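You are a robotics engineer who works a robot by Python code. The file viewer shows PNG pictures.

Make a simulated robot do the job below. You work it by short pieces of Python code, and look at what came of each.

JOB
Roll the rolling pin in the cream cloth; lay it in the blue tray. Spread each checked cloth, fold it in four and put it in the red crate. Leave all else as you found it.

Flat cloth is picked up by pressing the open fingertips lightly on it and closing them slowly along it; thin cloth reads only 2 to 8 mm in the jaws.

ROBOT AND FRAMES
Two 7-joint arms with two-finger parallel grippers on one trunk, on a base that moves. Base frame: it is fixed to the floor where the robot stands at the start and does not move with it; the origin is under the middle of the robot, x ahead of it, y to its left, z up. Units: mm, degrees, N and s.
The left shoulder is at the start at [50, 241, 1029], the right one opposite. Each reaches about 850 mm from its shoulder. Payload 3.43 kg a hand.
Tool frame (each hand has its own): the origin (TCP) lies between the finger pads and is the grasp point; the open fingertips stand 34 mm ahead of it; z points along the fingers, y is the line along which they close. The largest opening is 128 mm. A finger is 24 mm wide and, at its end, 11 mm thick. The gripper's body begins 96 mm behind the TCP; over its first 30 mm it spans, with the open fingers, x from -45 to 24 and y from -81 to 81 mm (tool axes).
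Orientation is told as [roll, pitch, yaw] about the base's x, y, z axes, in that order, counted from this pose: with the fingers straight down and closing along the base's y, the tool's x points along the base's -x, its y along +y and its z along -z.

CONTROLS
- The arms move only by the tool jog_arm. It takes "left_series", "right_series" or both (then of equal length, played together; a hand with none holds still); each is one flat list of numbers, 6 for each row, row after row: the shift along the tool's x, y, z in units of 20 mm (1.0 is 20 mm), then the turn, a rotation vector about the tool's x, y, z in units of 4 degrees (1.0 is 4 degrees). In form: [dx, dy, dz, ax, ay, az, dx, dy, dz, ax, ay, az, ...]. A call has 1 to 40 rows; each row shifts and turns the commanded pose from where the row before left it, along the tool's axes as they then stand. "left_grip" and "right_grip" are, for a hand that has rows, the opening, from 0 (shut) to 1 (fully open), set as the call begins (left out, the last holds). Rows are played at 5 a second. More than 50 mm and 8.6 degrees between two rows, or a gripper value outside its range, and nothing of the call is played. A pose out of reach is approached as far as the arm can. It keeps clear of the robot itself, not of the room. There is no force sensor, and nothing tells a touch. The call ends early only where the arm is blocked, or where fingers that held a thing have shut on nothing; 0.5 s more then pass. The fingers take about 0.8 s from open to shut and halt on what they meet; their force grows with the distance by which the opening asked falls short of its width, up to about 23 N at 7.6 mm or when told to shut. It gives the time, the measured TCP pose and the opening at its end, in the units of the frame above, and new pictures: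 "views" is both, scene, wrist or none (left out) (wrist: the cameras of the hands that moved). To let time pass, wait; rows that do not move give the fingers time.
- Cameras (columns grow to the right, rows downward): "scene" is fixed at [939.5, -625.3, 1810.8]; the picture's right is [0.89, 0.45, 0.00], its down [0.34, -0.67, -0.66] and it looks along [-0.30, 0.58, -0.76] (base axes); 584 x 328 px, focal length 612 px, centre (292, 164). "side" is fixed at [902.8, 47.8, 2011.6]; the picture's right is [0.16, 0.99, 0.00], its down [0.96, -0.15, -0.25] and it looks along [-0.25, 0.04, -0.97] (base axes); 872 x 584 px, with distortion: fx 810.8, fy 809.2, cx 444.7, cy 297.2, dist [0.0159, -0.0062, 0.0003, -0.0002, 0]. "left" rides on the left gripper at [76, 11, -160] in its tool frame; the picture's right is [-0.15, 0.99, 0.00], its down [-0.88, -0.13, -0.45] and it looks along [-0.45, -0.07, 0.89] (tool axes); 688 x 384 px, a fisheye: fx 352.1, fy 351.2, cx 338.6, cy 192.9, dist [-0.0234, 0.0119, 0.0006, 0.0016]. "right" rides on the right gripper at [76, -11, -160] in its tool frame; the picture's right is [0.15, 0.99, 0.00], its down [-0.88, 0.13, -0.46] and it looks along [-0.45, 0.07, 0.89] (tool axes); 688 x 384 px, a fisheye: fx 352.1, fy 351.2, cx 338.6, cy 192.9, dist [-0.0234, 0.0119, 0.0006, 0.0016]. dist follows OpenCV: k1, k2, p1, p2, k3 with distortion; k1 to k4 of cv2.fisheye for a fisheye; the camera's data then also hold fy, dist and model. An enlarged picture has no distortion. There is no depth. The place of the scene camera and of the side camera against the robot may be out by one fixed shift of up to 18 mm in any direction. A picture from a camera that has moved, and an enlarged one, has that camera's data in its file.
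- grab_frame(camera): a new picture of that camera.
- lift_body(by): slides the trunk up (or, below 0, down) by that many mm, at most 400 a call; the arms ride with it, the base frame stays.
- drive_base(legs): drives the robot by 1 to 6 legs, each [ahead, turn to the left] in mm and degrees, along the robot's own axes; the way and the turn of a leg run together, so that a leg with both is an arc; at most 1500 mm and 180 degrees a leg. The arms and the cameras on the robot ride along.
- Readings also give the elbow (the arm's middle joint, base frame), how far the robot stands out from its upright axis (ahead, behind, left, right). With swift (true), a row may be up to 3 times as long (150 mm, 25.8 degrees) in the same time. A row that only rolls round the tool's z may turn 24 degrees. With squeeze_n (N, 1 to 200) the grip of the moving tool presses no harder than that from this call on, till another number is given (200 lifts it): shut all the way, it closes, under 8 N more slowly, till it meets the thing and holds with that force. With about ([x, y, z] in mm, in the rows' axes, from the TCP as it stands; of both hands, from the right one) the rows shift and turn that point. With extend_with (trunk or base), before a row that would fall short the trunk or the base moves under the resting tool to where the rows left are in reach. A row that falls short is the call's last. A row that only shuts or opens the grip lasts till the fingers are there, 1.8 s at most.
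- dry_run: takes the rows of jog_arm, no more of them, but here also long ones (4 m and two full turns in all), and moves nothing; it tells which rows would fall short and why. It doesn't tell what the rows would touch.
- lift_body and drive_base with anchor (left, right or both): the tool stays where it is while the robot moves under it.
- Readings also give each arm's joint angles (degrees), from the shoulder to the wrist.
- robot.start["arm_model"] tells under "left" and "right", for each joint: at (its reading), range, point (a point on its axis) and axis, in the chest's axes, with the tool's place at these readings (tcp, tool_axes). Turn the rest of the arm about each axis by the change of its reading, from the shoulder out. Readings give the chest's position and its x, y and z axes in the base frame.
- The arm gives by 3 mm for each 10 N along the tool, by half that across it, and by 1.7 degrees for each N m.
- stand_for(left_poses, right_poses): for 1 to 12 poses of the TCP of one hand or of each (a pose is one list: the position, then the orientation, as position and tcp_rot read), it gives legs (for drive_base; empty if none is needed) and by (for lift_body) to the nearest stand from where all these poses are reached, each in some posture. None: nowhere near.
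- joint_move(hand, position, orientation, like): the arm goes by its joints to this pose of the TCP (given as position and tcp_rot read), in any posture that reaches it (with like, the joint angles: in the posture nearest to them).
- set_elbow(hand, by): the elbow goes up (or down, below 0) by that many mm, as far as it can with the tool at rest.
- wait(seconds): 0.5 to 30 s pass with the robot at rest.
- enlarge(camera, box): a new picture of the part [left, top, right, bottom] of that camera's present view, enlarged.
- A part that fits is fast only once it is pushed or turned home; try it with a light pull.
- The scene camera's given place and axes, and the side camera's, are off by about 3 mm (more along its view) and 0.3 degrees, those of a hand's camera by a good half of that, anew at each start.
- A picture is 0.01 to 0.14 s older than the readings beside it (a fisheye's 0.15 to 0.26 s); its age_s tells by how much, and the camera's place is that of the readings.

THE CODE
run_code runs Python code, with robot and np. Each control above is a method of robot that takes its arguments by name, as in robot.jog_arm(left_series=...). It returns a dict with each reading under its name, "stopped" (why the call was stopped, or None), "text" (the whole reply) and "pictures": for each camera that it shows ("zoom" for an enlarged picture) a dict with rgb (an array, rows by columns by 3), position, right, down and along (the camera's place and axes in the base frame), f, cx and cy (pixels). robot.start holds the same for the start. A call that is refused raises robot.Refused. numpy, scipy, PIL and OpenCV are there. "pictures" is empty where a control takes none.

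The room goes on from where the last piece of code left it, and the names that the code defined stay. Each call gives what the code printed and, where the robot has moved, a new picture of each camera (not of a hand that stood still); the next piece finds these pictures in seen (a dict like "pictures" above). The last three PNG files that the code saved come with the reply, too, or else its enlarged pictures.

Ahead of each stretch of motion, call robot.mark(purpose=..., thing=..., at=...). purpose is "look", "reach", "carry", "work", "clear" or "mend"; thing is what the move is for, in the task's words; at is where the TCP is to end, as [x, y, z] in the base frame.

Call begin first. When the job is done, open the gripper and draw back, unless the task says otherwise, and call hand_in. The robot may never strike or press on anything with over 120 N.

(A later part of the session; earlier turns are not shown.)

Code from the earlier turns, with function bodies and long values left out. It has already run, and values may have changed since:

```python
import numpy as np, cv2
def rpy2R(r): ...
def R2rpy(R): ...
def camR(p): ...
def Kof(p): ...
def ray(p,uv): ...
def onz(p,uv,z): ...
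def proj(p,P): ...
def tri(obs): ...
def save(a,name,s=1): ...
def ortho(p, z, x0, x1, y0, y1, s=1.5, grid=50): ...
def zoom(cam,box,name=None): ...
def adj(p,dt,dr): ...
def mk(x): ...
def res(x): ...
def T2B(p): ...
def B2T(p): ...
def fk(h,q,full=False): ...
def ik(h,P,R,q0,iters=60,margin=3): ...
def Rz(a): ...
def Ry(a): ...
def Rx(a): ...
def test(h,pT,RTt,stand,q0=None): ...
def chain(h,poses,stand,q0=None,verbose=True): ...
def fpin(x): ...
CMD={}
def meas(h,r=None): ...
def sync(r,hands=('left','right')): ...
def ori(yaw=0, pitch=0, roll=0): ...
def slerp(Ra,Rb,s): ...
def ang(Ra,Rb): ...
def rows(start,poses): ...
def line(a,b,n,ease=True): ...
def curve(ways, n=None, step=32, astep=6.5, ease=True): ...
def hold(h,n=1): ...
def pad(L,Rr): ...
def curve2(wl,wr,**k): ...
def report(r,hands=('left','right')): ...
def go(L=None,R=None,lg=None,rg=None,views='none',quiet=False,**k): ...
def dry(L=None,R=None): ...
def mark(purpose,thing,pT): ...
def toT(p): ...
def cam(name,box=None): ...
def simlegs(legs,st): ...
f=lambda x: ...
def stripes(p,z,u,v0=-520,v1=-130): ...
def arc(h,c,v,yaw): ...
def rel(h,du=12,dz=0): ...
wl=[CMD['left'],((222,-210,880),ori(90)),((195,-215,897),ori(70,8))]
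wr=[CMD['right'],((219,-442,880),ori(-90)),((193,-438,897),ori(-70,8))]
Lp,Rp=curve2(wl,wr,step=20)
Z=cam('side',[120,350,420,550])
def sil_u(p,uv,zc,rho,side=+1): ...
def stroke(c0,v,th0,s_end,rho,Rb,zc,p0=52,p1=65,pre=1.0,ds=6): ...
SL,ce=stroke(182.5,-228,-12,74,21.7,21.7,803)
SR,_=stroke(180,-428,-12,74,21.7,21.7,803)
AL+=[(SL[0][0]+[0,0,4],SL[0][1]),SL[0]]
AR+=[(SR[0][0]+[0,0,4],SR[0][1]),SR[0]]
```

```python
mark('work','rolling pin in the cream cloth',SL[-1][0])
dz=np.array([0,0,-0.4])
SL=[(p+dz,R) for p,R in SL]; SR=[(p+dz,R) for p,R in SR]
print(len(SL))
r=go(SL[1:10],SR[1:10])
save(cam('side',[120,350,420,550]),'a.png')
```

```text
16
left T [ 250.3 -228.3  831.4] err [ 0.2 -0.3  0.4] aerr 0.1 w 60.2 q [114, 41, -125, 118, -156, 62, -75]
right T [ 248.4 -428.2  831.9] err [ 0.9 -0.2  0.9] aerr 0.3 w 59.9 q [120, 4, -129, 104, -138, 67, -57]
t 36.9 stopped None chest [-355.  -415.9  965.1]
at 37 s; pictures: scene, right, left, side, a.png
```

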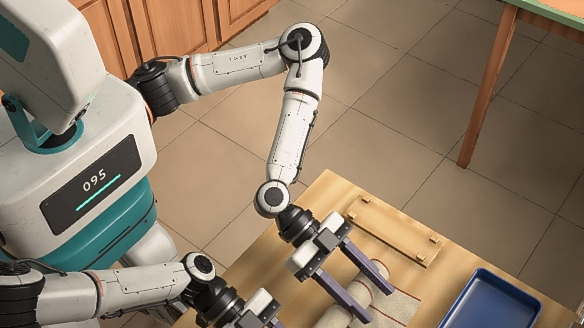

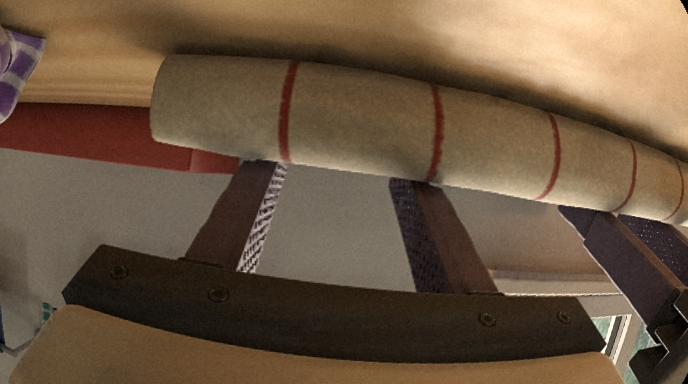

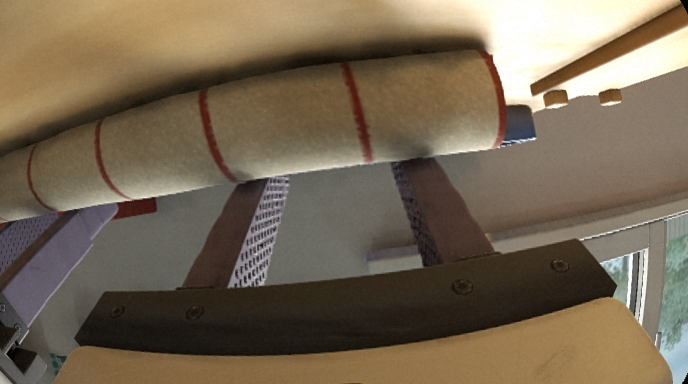

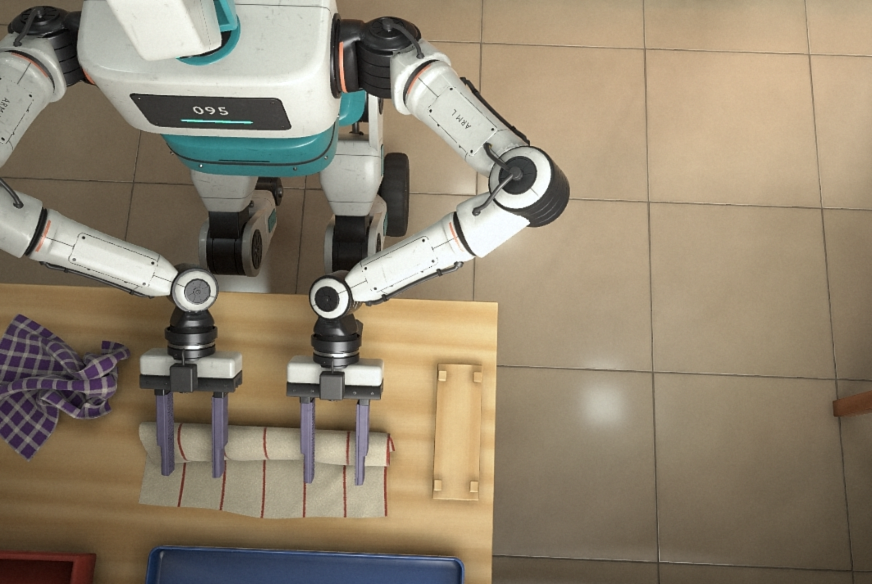

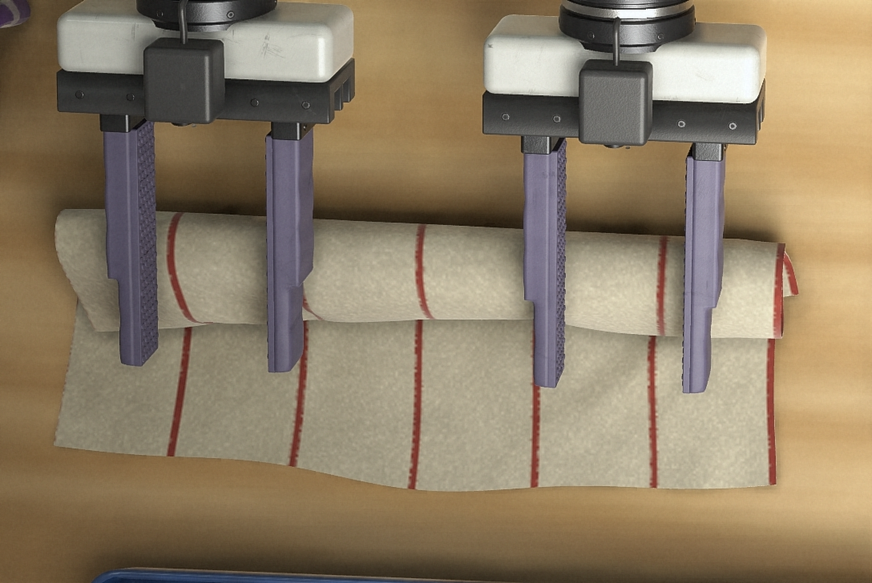

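```python
r=go([(p+[0,0,0.3],R) for p,R in SL[10:]],[(p+[0,0,0.6],R) for p,R in SR[10:]])
Z=cam('side',[120,380,420,580]); save(Z,'a.png')
```

```text
left T [ 321.3 -228.1  814.8] err [ 0.7 -0.1 -0.8] aerr 0.3 w 59.9 q [110, 34, -125, 100, -154, 51, -76]
right T [ 318.7 -428.2  815.5] err [ 0.6 -0.2 -0.4] aerr 0.3 w 59.9 q [114, 2, -131, 87, -138, 57, -64]
t 38.5 stopped None chest [-354.8 -416.   963.9]
at 38 s; pictures: scene, right, left, side, a.png
```

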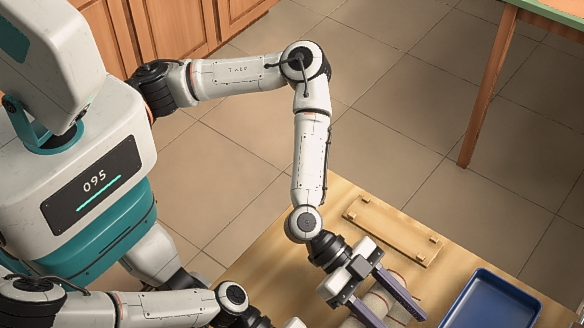

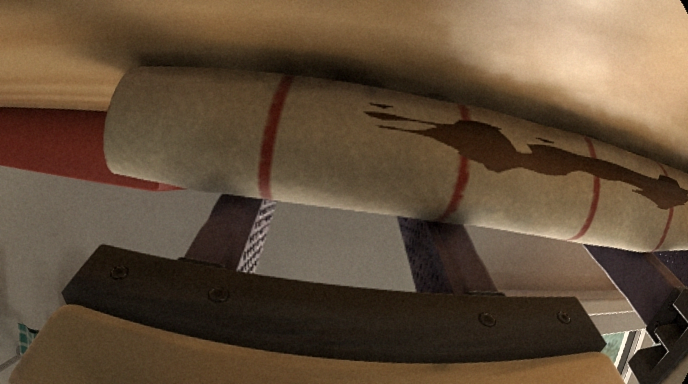

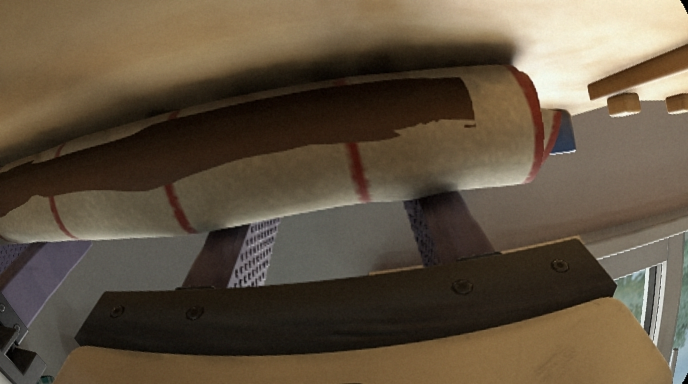

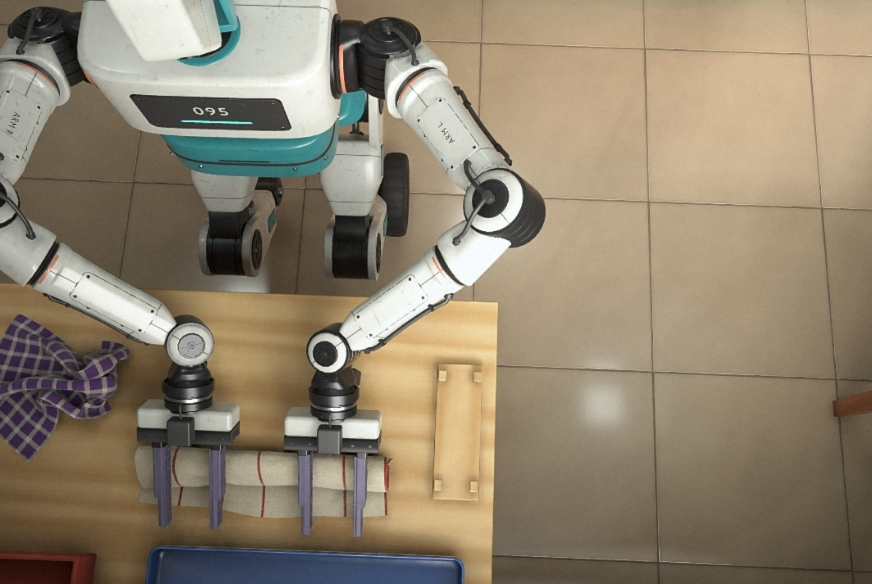

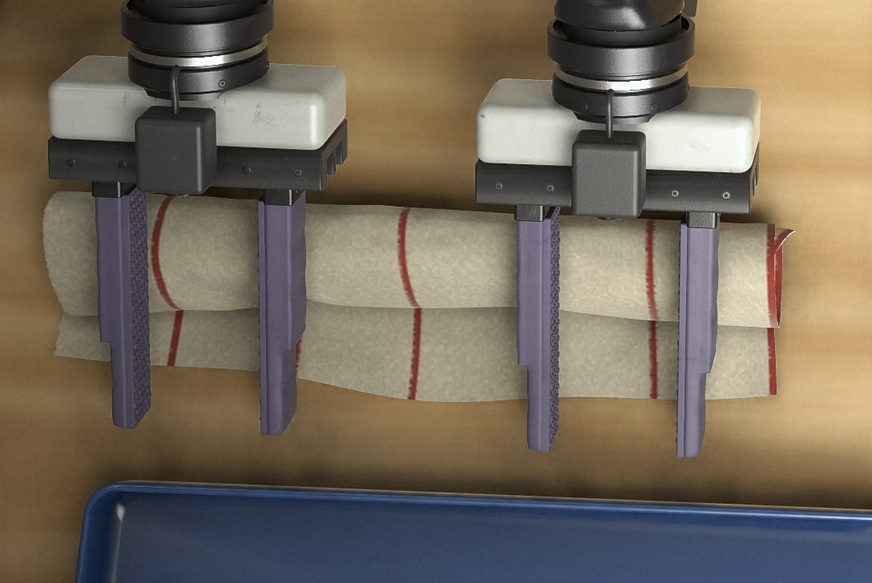

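```python
La=cam('left',[280,20,600,260]); save(La,'a.png'); Ra=cam('right',[330,50,688,270]); save(Ra,'b.png'); save(cam('scene',[340,250,440,328]),'c.png')
for uv in [(165,196),(403,207),(650,220)]: print(np.round(sil_u(Z,uv,803.5,23),1))
for uv in [(175,310),(415,306),(655,320)]: print(np.round(sil_u(Z,uv,803.5,23,-1),1))
```

```text
[ 263.8 -462. ]
[ 264.6 -343. ]
[ 266.2 -219.6]
[ 272.7 -450.4]
[ 266.2 -332.5]
[ 268.4 -213.8]
at 38 s; pictures: a.png, b.png, c.png
```

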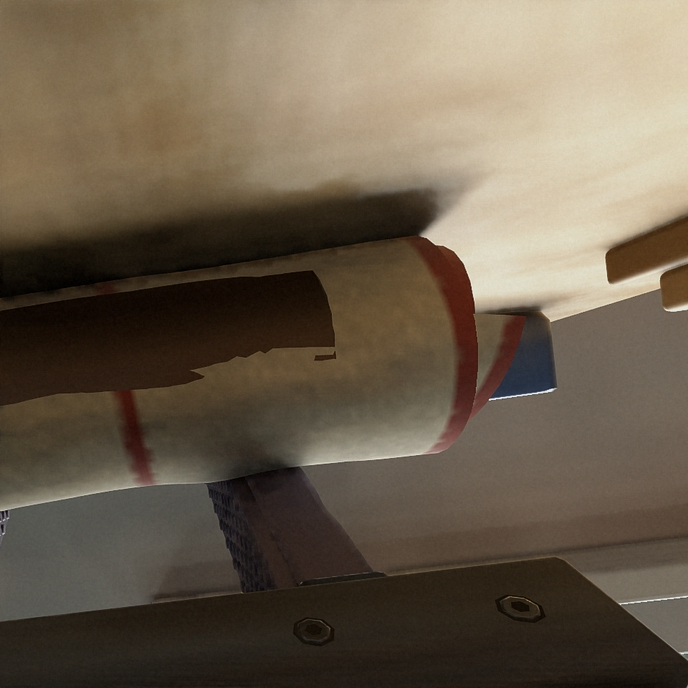

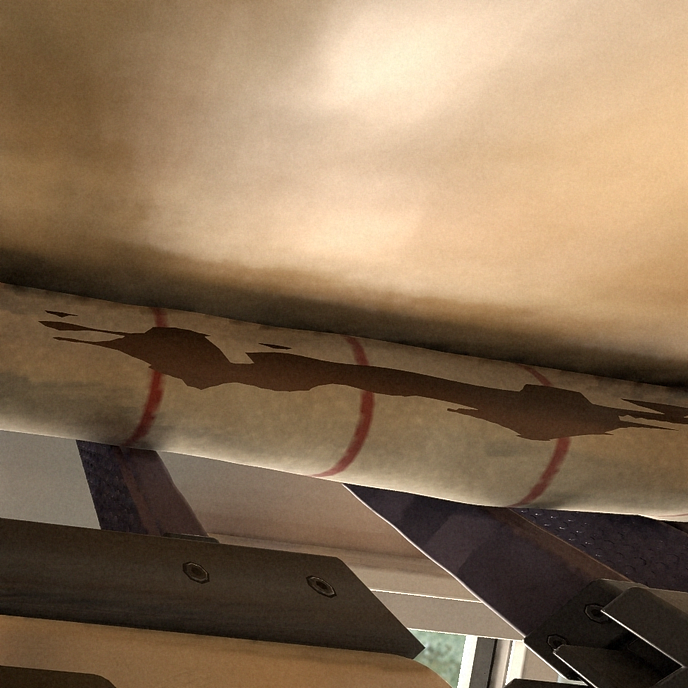

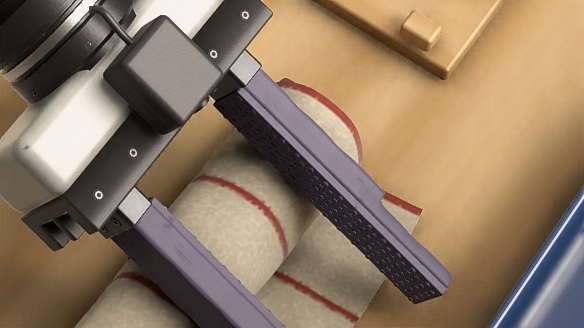

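```python
SL,ce=stroke(267,-228,-35,30,22.2,22.2,803.5,pre=1.0); SR,_=stroke(265,-428,-35,30,22.2,22.2,803.5,pre=1.0)
print(ce,SL[0][0],SL[-1][0])
mark('reach','rolling pin in the cream cloth',SL[0][0])
def back(h,S):
    p,R=CMD[h]; n=np.array([np.sin(np.radians(-35)),0,np.cos(np.radians(-35))])
    return [CMD[h],(p+[-4,0,14],R),(p+[-50,0,40],ori(0,62)),(S[0][0]+n*12+[0,0,4],S[0][1])]
AL,AR=curve2(back('left',SL),back('right',SR),step=20)
r=go(AL,AR)
Z=cam('side',[120,380,420,580]); save(Z,'a.png')
```

```text
320.24778563656446 [ 235.4 -228.   851.3] [ 330.7 -228.   835.3]
left T [ 228.8 -228.6  863.8] err [ 0.3 -0.6 -1.3] aerr 0.1 w 60.2 q [125, 41, -124, 116, -126, 58, -91]
right T [ 226.6 -428.2  863.8] err [ 0.  -0.2 -1.3] aerr 0.4 w 59.9 q [128, 8, -124, 102, -115, 61, -74]
t 40.1 stopped None chest [-354.4 -415.8  964.6]
at 40 s; pictures: scene, right, left, side, a.png
```

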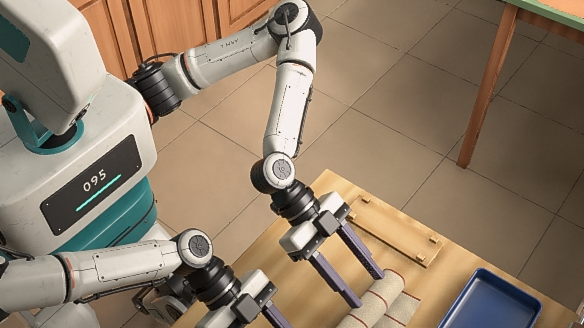

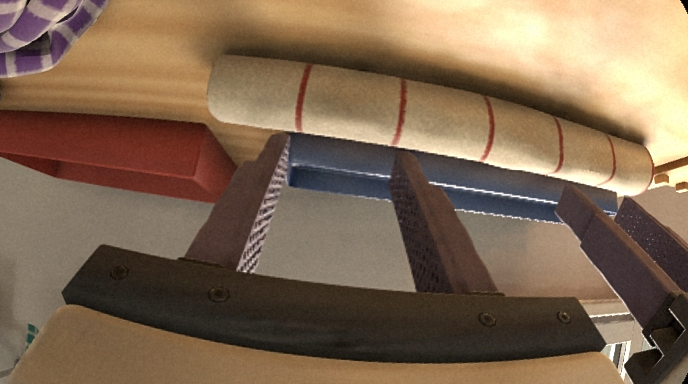

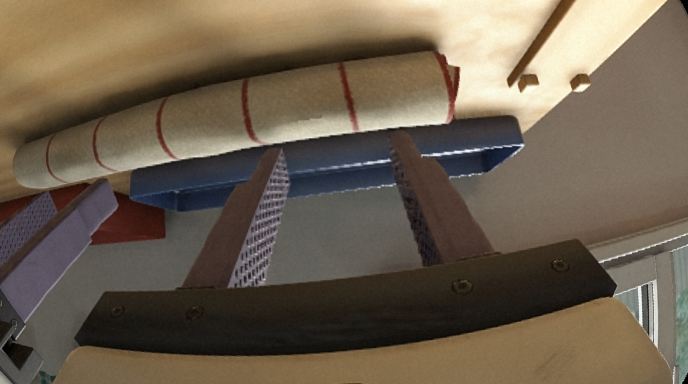

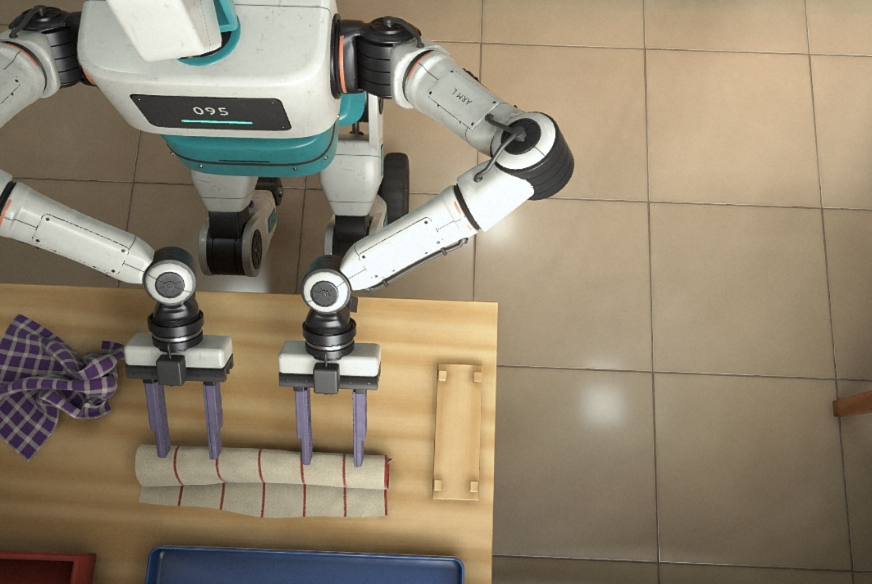

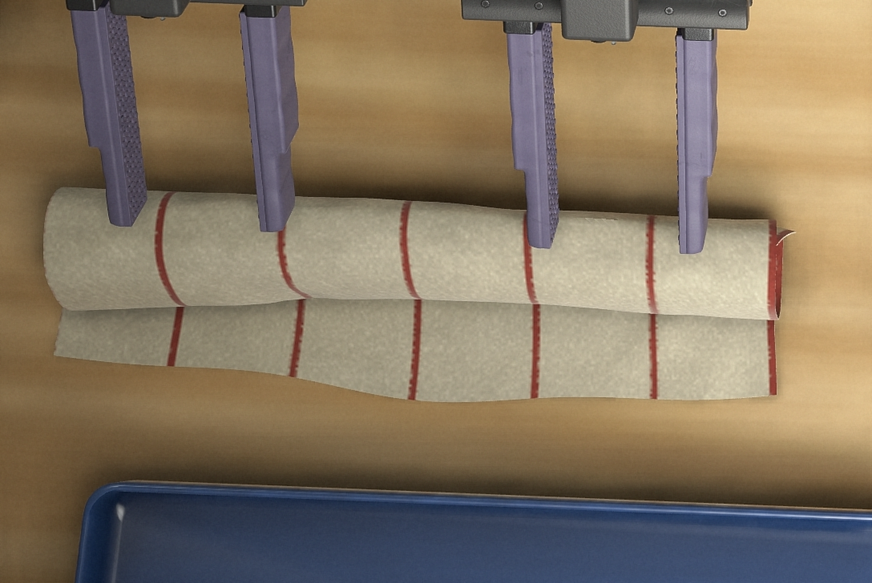

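```python
print([np.round(sil_u(Z,uv,803.5,23),1) for uv in [(166,192),(407,201),(651,215)]])
print([np.round(sil_u(Z,uv,803.5,23,-1),1) for uv in [(183,305),(417,298),(654,313)]])
SL,ce=stroke(265.5,-228,-35,32,22.2,22.2,803.5,pre=1.2); SR,_=stroke(264.5,-428,-35,32,22.2,22.2,803.5,pre=1.2)
mark('work','rolling pin in the cream cloth',SL[-1][0])
n=np.array([np.sin(np.radians(-35)),0,np.cos(np.radians(-35))])
r=go([(SL[0][0]+n*6,SL[0][1])]+SL,[(SR[0][0]+n*6,SR[0][1])]+SR)
Z=cam('side',[120,380,420,580]); save(Z,'a.png')
```

```text
[array([ 261.8, -461.8]), array([ 261.6, -341.3]), array([ 263.8, -219.3])]
[array([ 270.1, -446.8]), array([ 262.4, -331.8]), array([ 265.1, -214.5])]
left T [ 333.4 -228.3  834. ] err [ 0.5 -0.3 -0.3] aerr 0.2 w 59.9 q [111, 34, -124, 98, -151, 50, -80]
right T [ 332.3 -428.2  834.2] err [ 0.5 -0.2 -0.1] aerr 0.3 w 59.9 q [114, 3, -129, 84, -137, 56, -68]
t 42.8 stopped None chest [-354.8 -415.9  965. ]
at 43 s; pictures: scene, right, left, side, a.png
```

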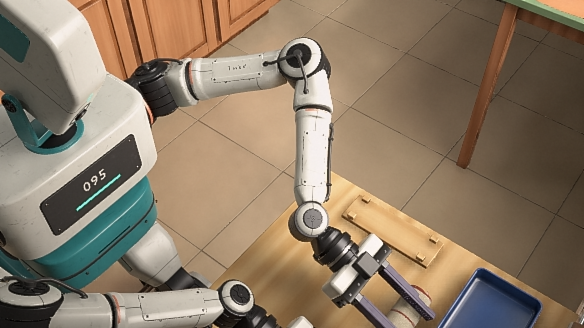

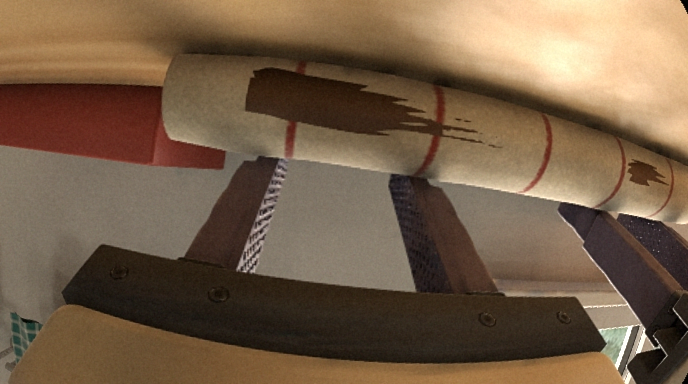

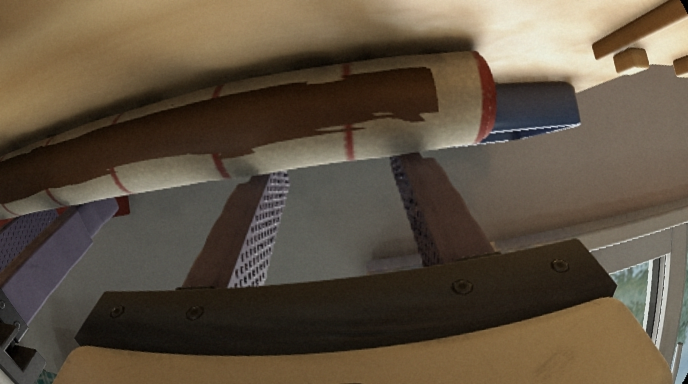

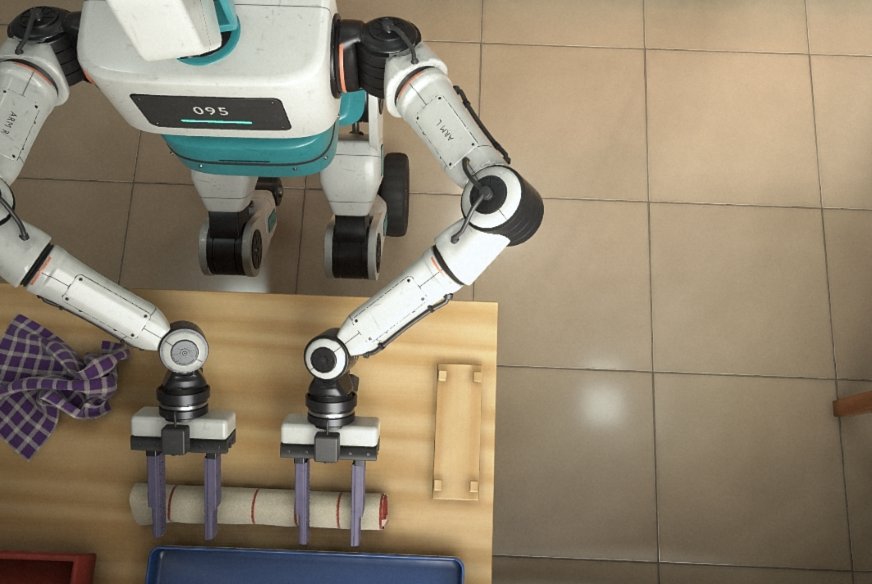

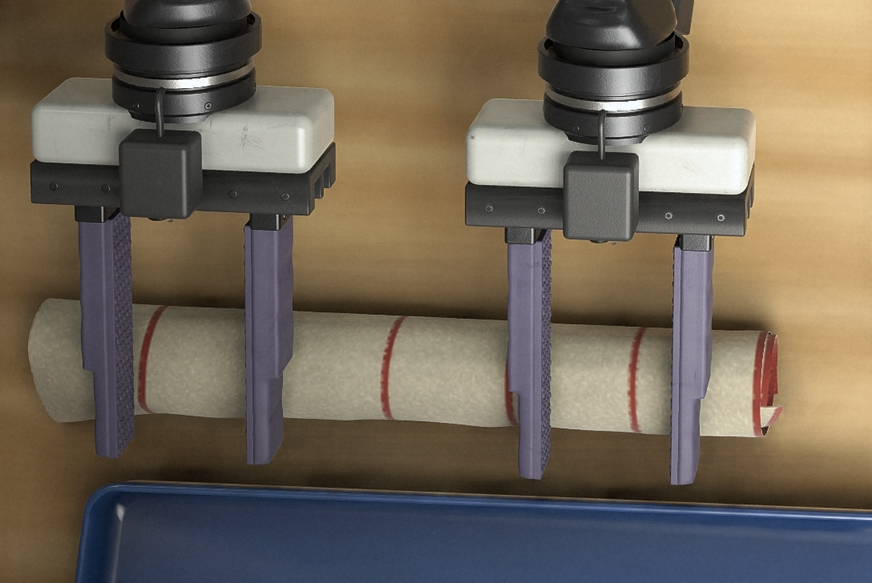

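```python
print('rear',[np.round(sil_u(Z,uv,803.5,23),1) for uv in [(162,306),(403,316),(641,327)]])
print('front',[np.round(sil_u(Z,uv,803.5,23,-1),1) for uv in [(150,413),(392,419),(638,432)]])
print('ends',onz(Z,[(29,350),(781,415)],805))
Lq=cam('left');Rq=cam('right'); print('pin ends',onz(Lq,(436,92),810),onz(Rq,(248,92),810))
mark('reach','rolling pin in the cream cloth',(314,-333,828))
G=ori(90,15); cG=np.array([320,-333,803.5]); PG=cG-G[:,2]*25
pl,Rl=CMD['left']; pr,Rr_=CMD['right']
wl=[CMD['left'],(pl+[-8,0,22],Rl),((305,-250,885),ori(30,40)),(PG-G[:,2]*52,G)]
wr=[CMD['right'],(pr+[-8,0,22],Rr_),((250,-530,900),ori(0,40)),((110,-680,940),ori(0,10))]
Lp,Rp=curve2(wl,wr); print(len(Lp)); dry(Lp+[(PG,G)],Rp)
r=go(Lp,Rp,lg=62,rg=80)
```

```text
rear [array([ 317., -457.]), array([ 317.2, -337.9]), array([ 318. , -220.5])]
front [array([ 321.9, -456.7]), array([ 320.2, -338.6]), array([ 321.6, -218.4])]
ends [[ 317.4 -519.1  805. ]
 [ 334.  -149.2  805. ]]
pin ends [ 255.9 -192.2  810. ] [ 255.9 -462.4  810. ]
17
every row is in reach
left T [ 300.4 -334.   876. ] err [ 0.3 -1.  -1.9] aerr 0.1 w 63.2 q [110, 3, -106, 41, -74, 84, -54]
right T [ 110.2 -680.1  938.7] err [ 0.2 -0.1 -1.3] aerr 0.2 w 79.9 q [141, 49, -120, 99, -64, 89, -136]
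t 46.6 stopped None chest [-354.4 -415.8  963.8]
at 47 s; pictures: scene, right, left, side
```

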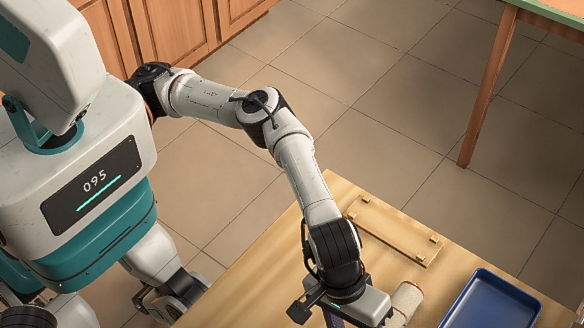

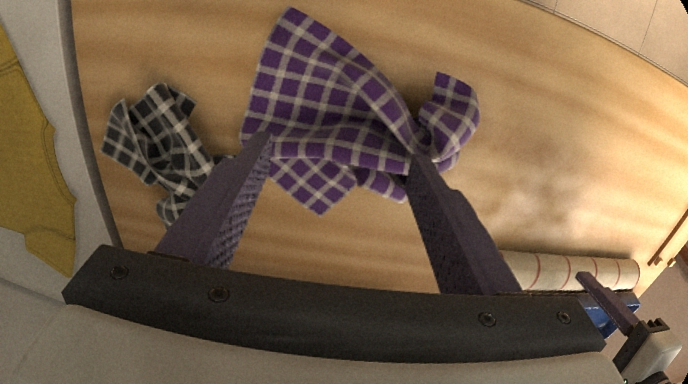

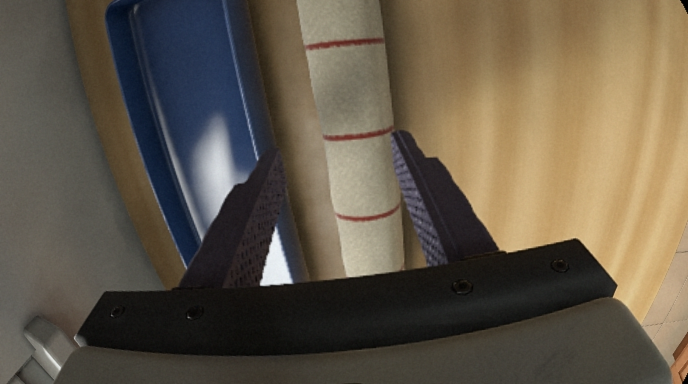

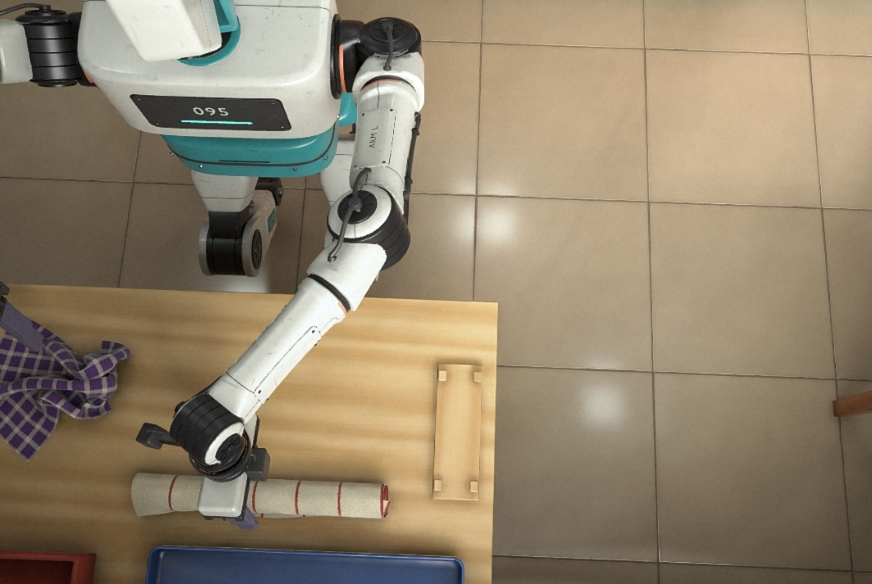

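```python
L4=cam('left');S4=cam('side'); R4=cam('right'); R4a=cam('right',[220,0,500,230]); R4b=cam('right',[80,60,260,240])
save(np.vstack([ortho(L4,803.5,250,540,-540,-20,s=2.0),ortho(S4,803.5,250,450,-540,-20,s=2.0)]),'a.png')
print([np.round(sil_u(L4,uv,803.5,23,s),1) for uv,s in [((384,40),1),((305,47),-1),((393,131),1),((324,138),-1),((400,205),1),((336,215),-1)]])
save(R4a,'b.png'); save(R4b,'c.png')
```

```text
[array([ 302.9, -399.1]), array([ 307.6, -401.1]), array([ 304. , -337.9]), array([ 305.4, -335.5]), array([ 303.6, -280.7]), array([ 306.6, -271.8])]
at 47 s; pictures: a.png, b.png, c.png
```

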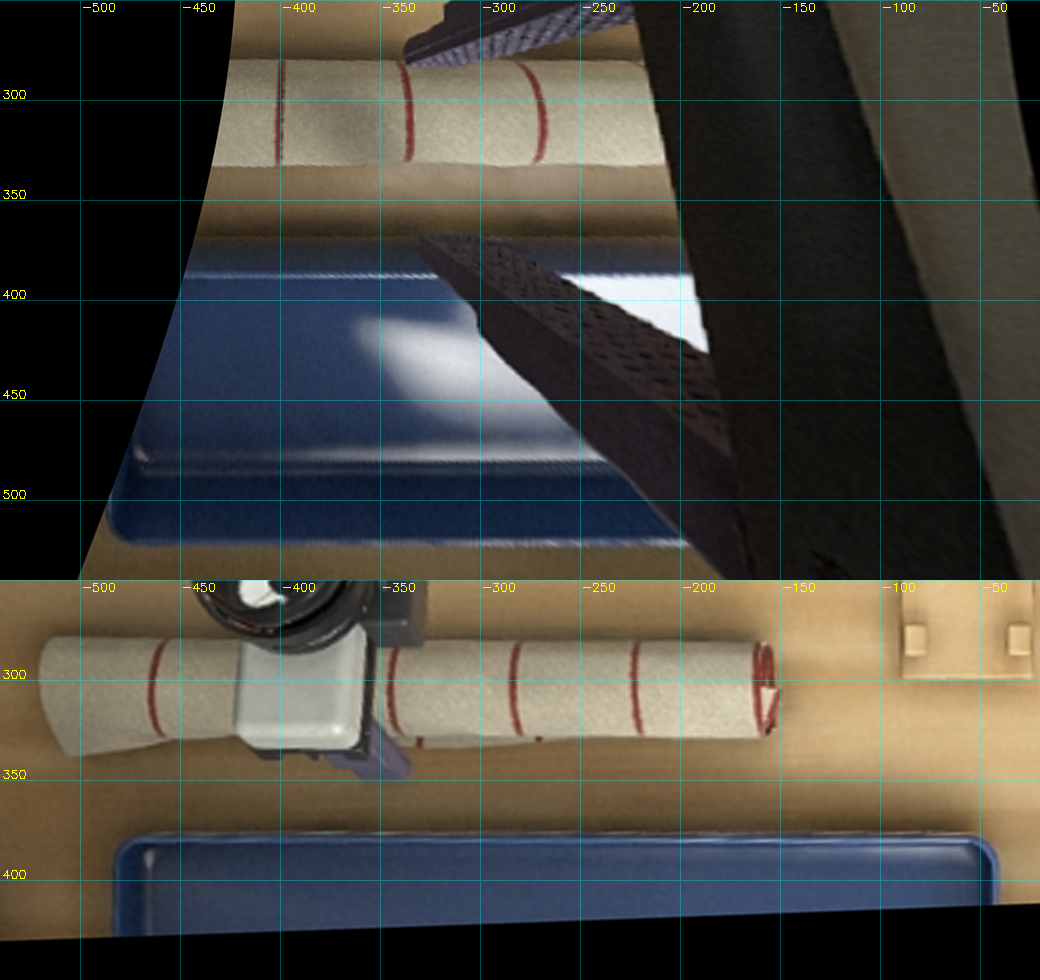

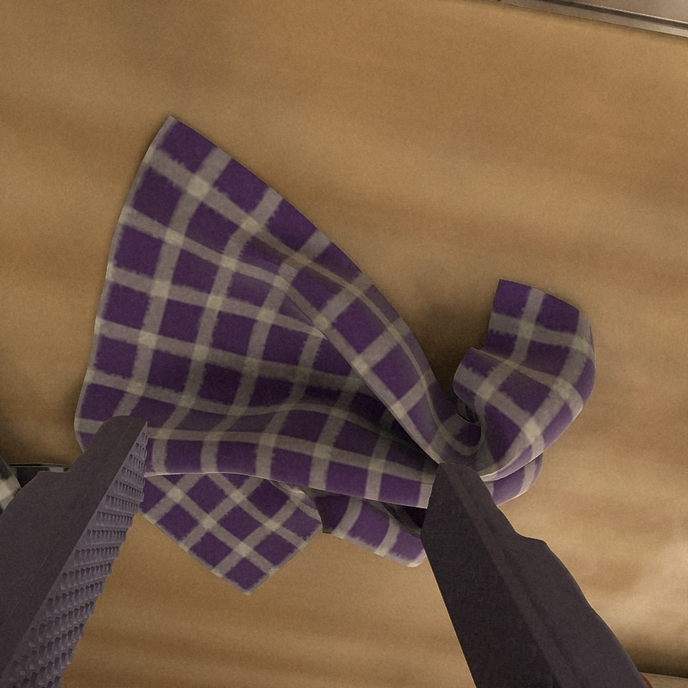

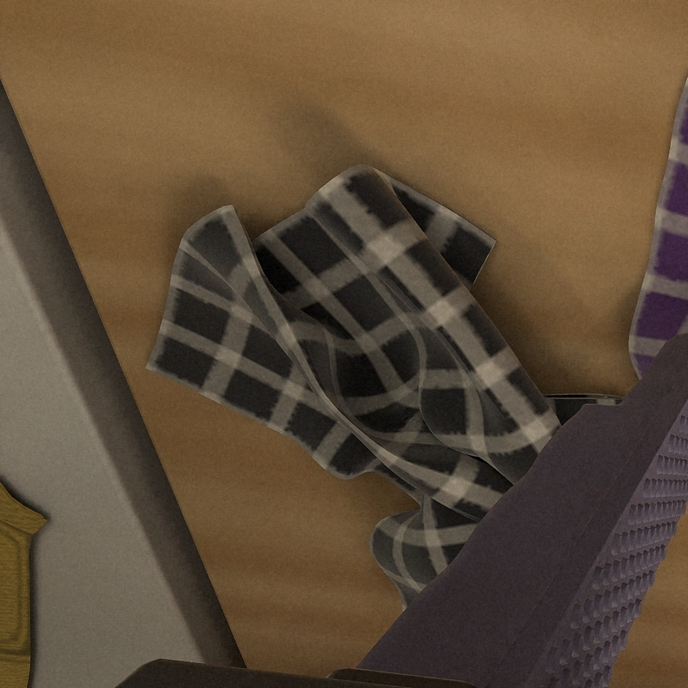

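```python
cG=np.array([304.8,-331,803.8]); PG=cG-G[:,2]*25
mark('reach','rolling pin in the cream cloth',PG)
Lp=curve([CMD['left'],(PG-G[:,2]*30,G),(PG,G)],step=14)
r=go(L=Lp)
r=go(L=hold('left'),lg=0)
mark('carry','rolling pin in the cream cloth',(430,-262,830))
G2=ori(90,24); c2=np.array([370,-300,868])
Lp=curve([CMD['left'],(PG+[-4,0,25],G),(PG+[12,6,55],ori(90,17)),(c2-G2[:,2]*25,G2)],step=18); dry(L=Lp)
r=go(L=Lp)
save(cam('side',[120,380,420,580]),'a.png'); save(cam('right',[480,200,688,340]),'b.png')
```

```text
left T [ 298.9 -330.6  826.1] err [ 0.6  0.4 -1.8] aerr 0.1 w 63.2 q [107, 6, -108, 48, -77, 78, -51]
t 47.8 stopped None chest [-354.4 -415.8  963.8]
left T [ 298.7 -330.9  826.1] err [ 0.4  0.1 -1.8] aerr 0.2 w 44.6 q [107, 6, -108, 48, -77, 78, -50]
t 48.9 stopped None chest [-354.5 -415.8  963.8]
every row is in reach
left T [ 360.4 -301.8  889.7] err [ 0.6 -1.8 -1.1] aerr 0.3 w 44.3 q [108, 0, -108, 27, -76, 77, -64]
t 51.7 stopped None chest [-354.3 -415.9  964.2]
at 52 s; pictures: scene, left, side, a.png, b.png
```

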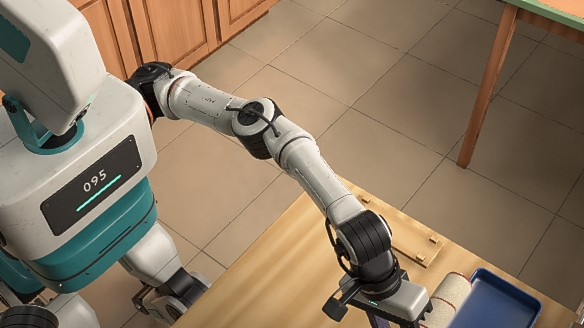

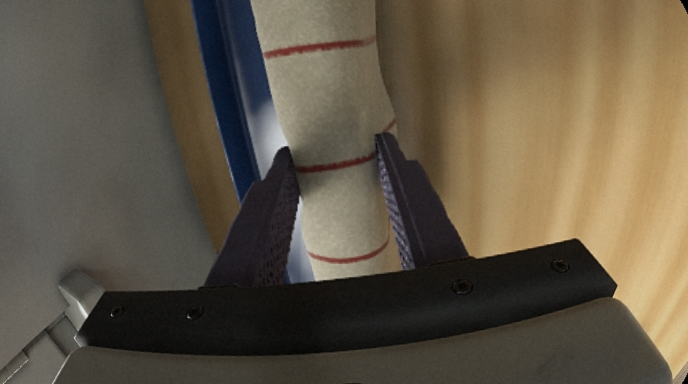

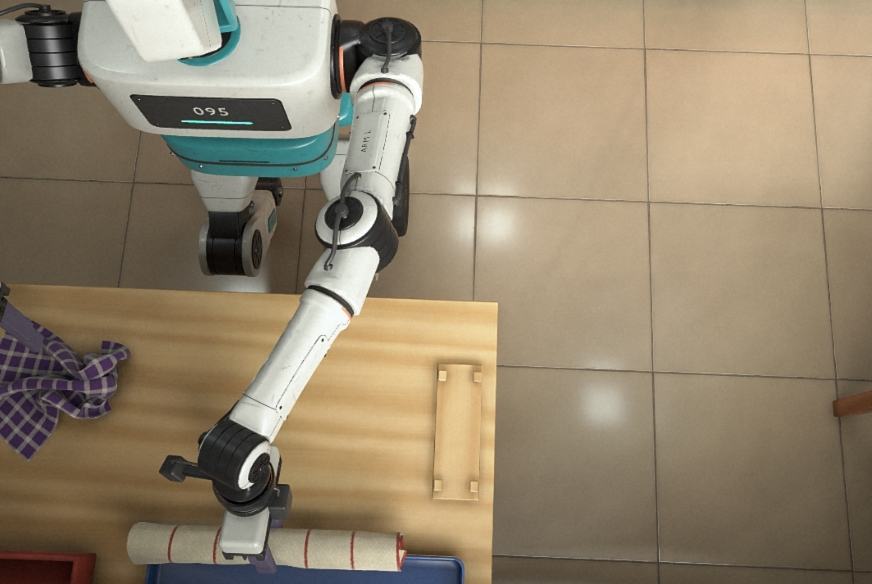

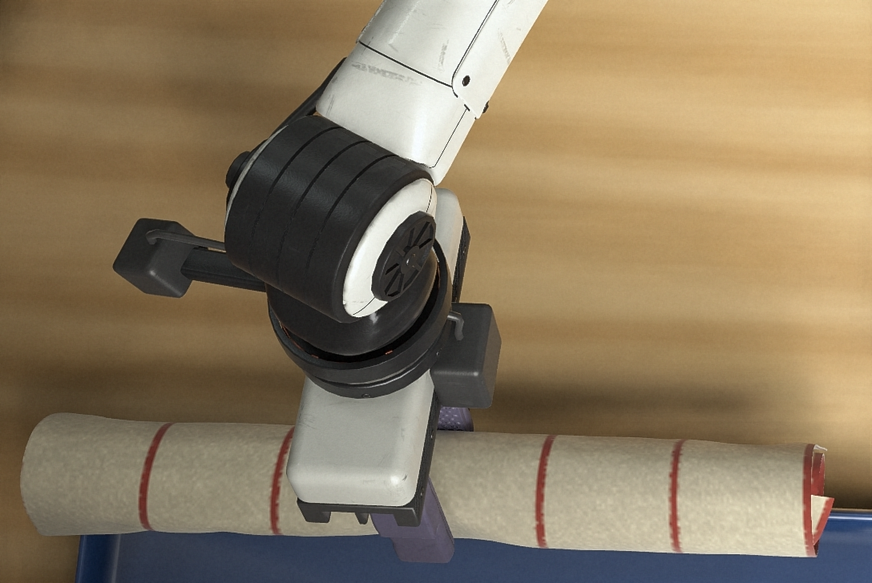

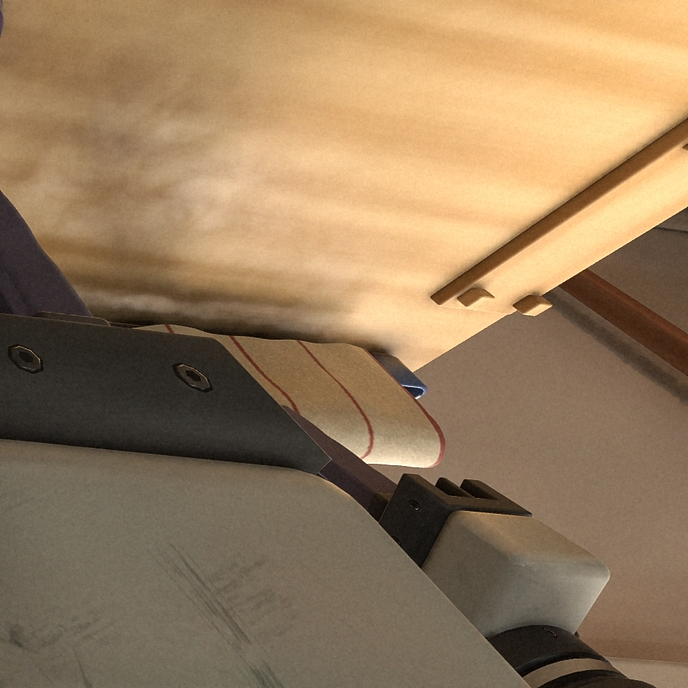

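```python
c3=np.array([370,-257,890]); Lp=line(CMD['left'],(c3-G2[:,2]*25,G2),3); r=go(L=Lp)
r=robot.drive_base(legs=[[112,0]]); sync(r); report(r); print(r['robot x, y, heading'], r['stands out'])
L5=cam('left');S5=cam('side');C5=cam('scene')
save(cam('scene',[400,220,584,328]),'a.png')
R5=cam('right'); R5a=cam('right',[220,0,500,230]); R5b=cam('right',[60,0,260,200]); save(R5a,'b.png'); save(R5b,'c.png')
```

```text
left T [ 360.5 -257.7  912. ] err [ 0.6 -0.7 -0.8] aerr 0.4 w 44.3 q [110, 5, -107, 29, -76, 78, -68]
t 52.7 stopped None chest [-354.3 -415.7  964.2]
left T [ 472.8 -256.8  911.4] err [0. 0. 0.] aerr 0.0 w 44.3 q [110, 5, -107, 29, -76, 78, -68]
right T [ 223.  -678.6  938.3] err [0. 0. 0.] aerr 0.0 w 79.9 q [141, 48, -120, 99, -64, 89, -136]
t 57.3 stopped None chest [-242.  -414.5  964.2]
[288.9, -174.5, -10.8] [760.0, 280.0, 320.0, 530.0]
at 58 s; pictures: scene, right, left, side, a.png, b.png, c.png
```

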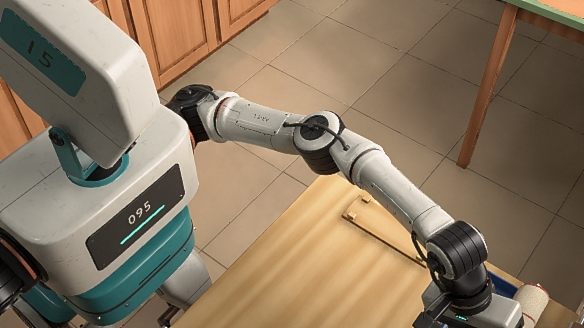

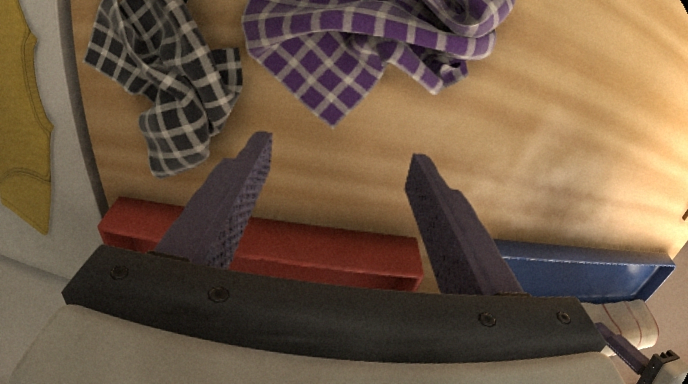

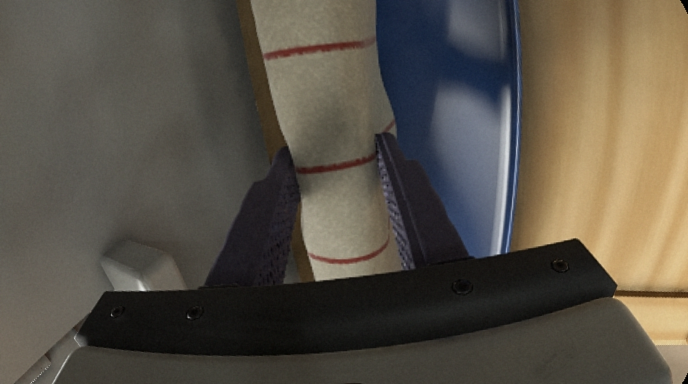

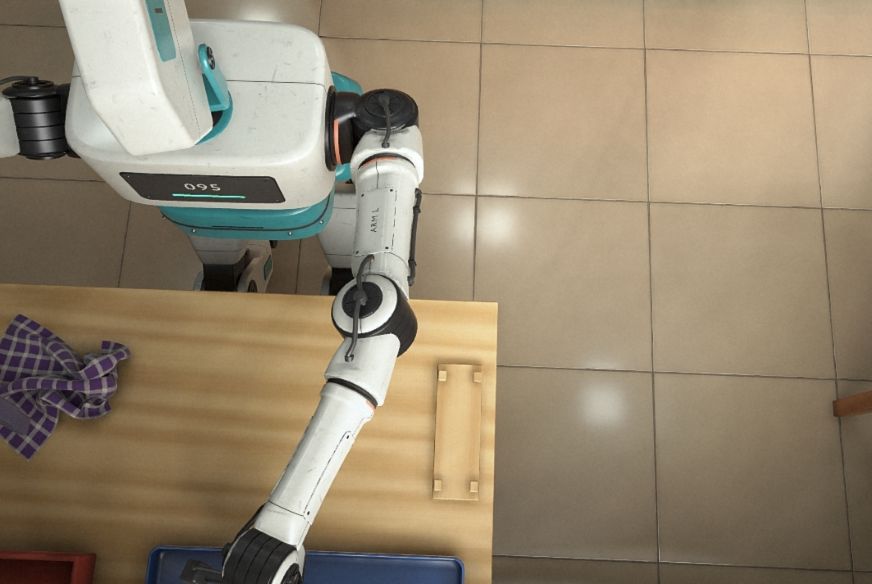

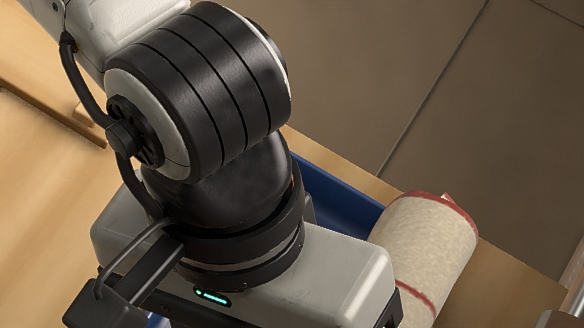

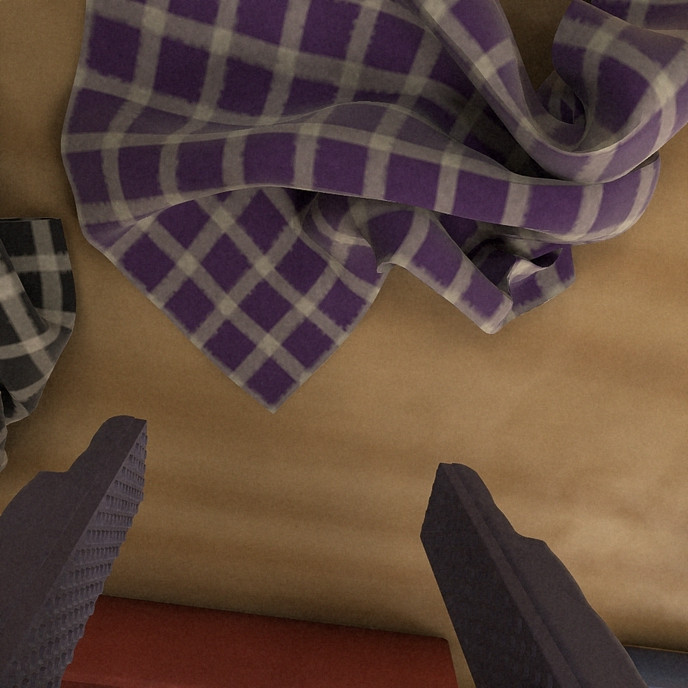

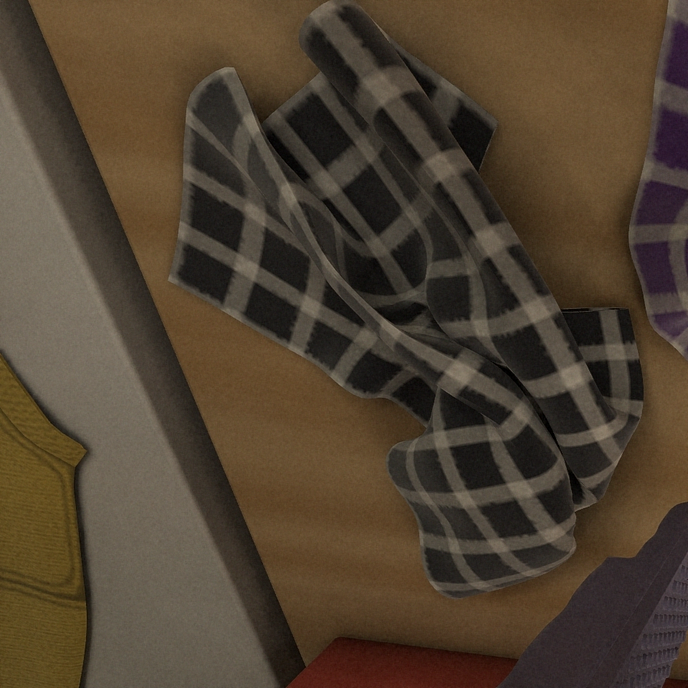

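```python
def cp(c,p): R=ori(90,p); return (np.array(c,float)-R[:,2]*25,R)
Lp=curve([CMD['left'],cp((483,-257,856),24),cp((470,-257,838),21),cp((450,-257,819),16),cp((439,-257,809),13)],step=11); print(len(Lp)); dry(L=Lp)
r=go(L=Lp)
save(cam('scene',[400,220,584,328]),'a.png')
```

```text
9
every row is in reach
left T [ 433.  -256.5  833.8] err [-0.4  0.5  0.4] aerr 0.2 w 44.3 q [105, 9, -108, 38, -75, 82, -63]
t 59.7 stopped None chest [-242.3 -414.5  964.2]
at 60 s; pictures: scene, left, side, a.png
```

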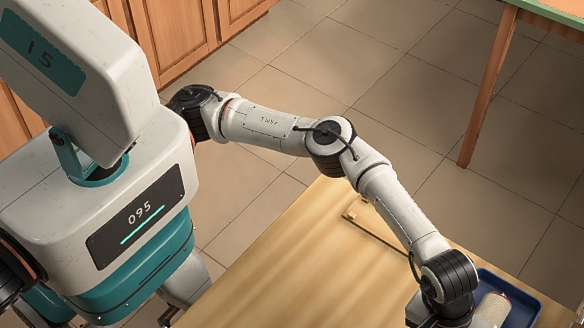

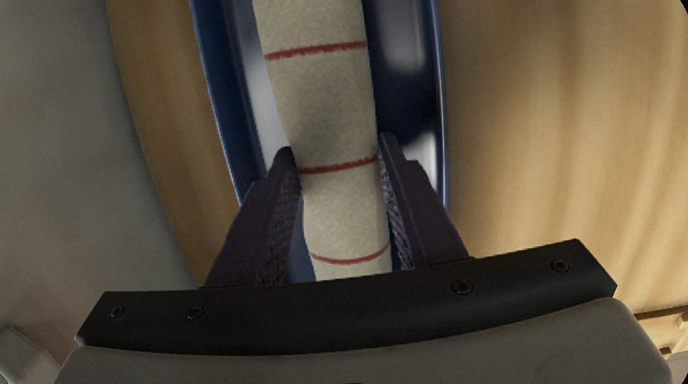

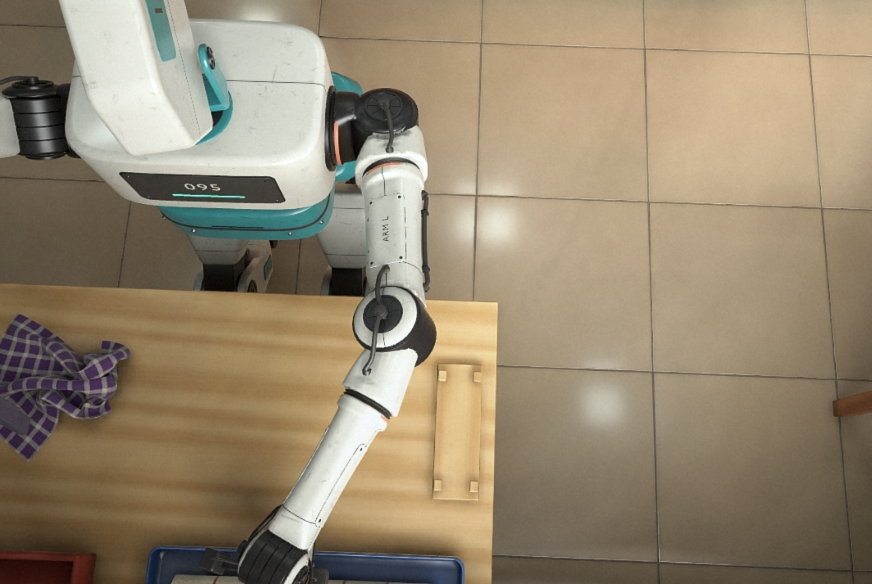

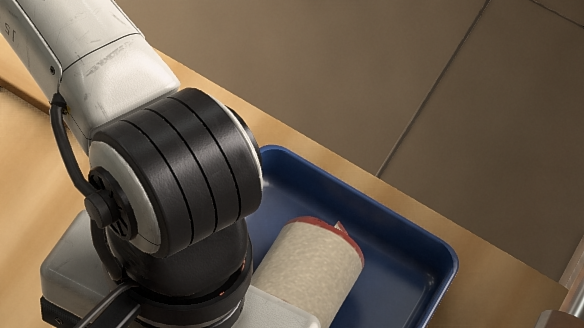

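```python
mark('clear','rolling pin in the cream cloth',(400,-270,905))
p,R=CMD['left']
r=go(L=[(p+[0,0,1.5],R)],lg=56)
Lp=curve([CMD['left'],(p-R[:,2]*40,R),((405,-270,915),ori(80,20))],step=18)
r=go(L=Lp)
save(cam('scene',[400,220,584,328]),'a.png'); save(cam('left',[180,0,480,290]),'b.png'); save(cam('right',[470,200,688,340]),'c.png')
```

```text
left T [ 433.  -255.9  835.2] err [-0.3  1.1  0.3] aerr 0.0 w 56.2 q [106, 9, -108, 38, -75, 82, -63]
t 61.1 stopped None chest [-242.5 -414.5  964.2]
left T [ 405.4 -268.7  915.1] err [0.4 1.3 0.1] aerr 0.2 w 56.2 q [116, 16, -106, 56, -77, 82, -62]
t 62.6 stopped None chest [-242.4 -414.5  964.2]
at 63 s; pictures: scene, left, side, a.png, b.png, c.png
```

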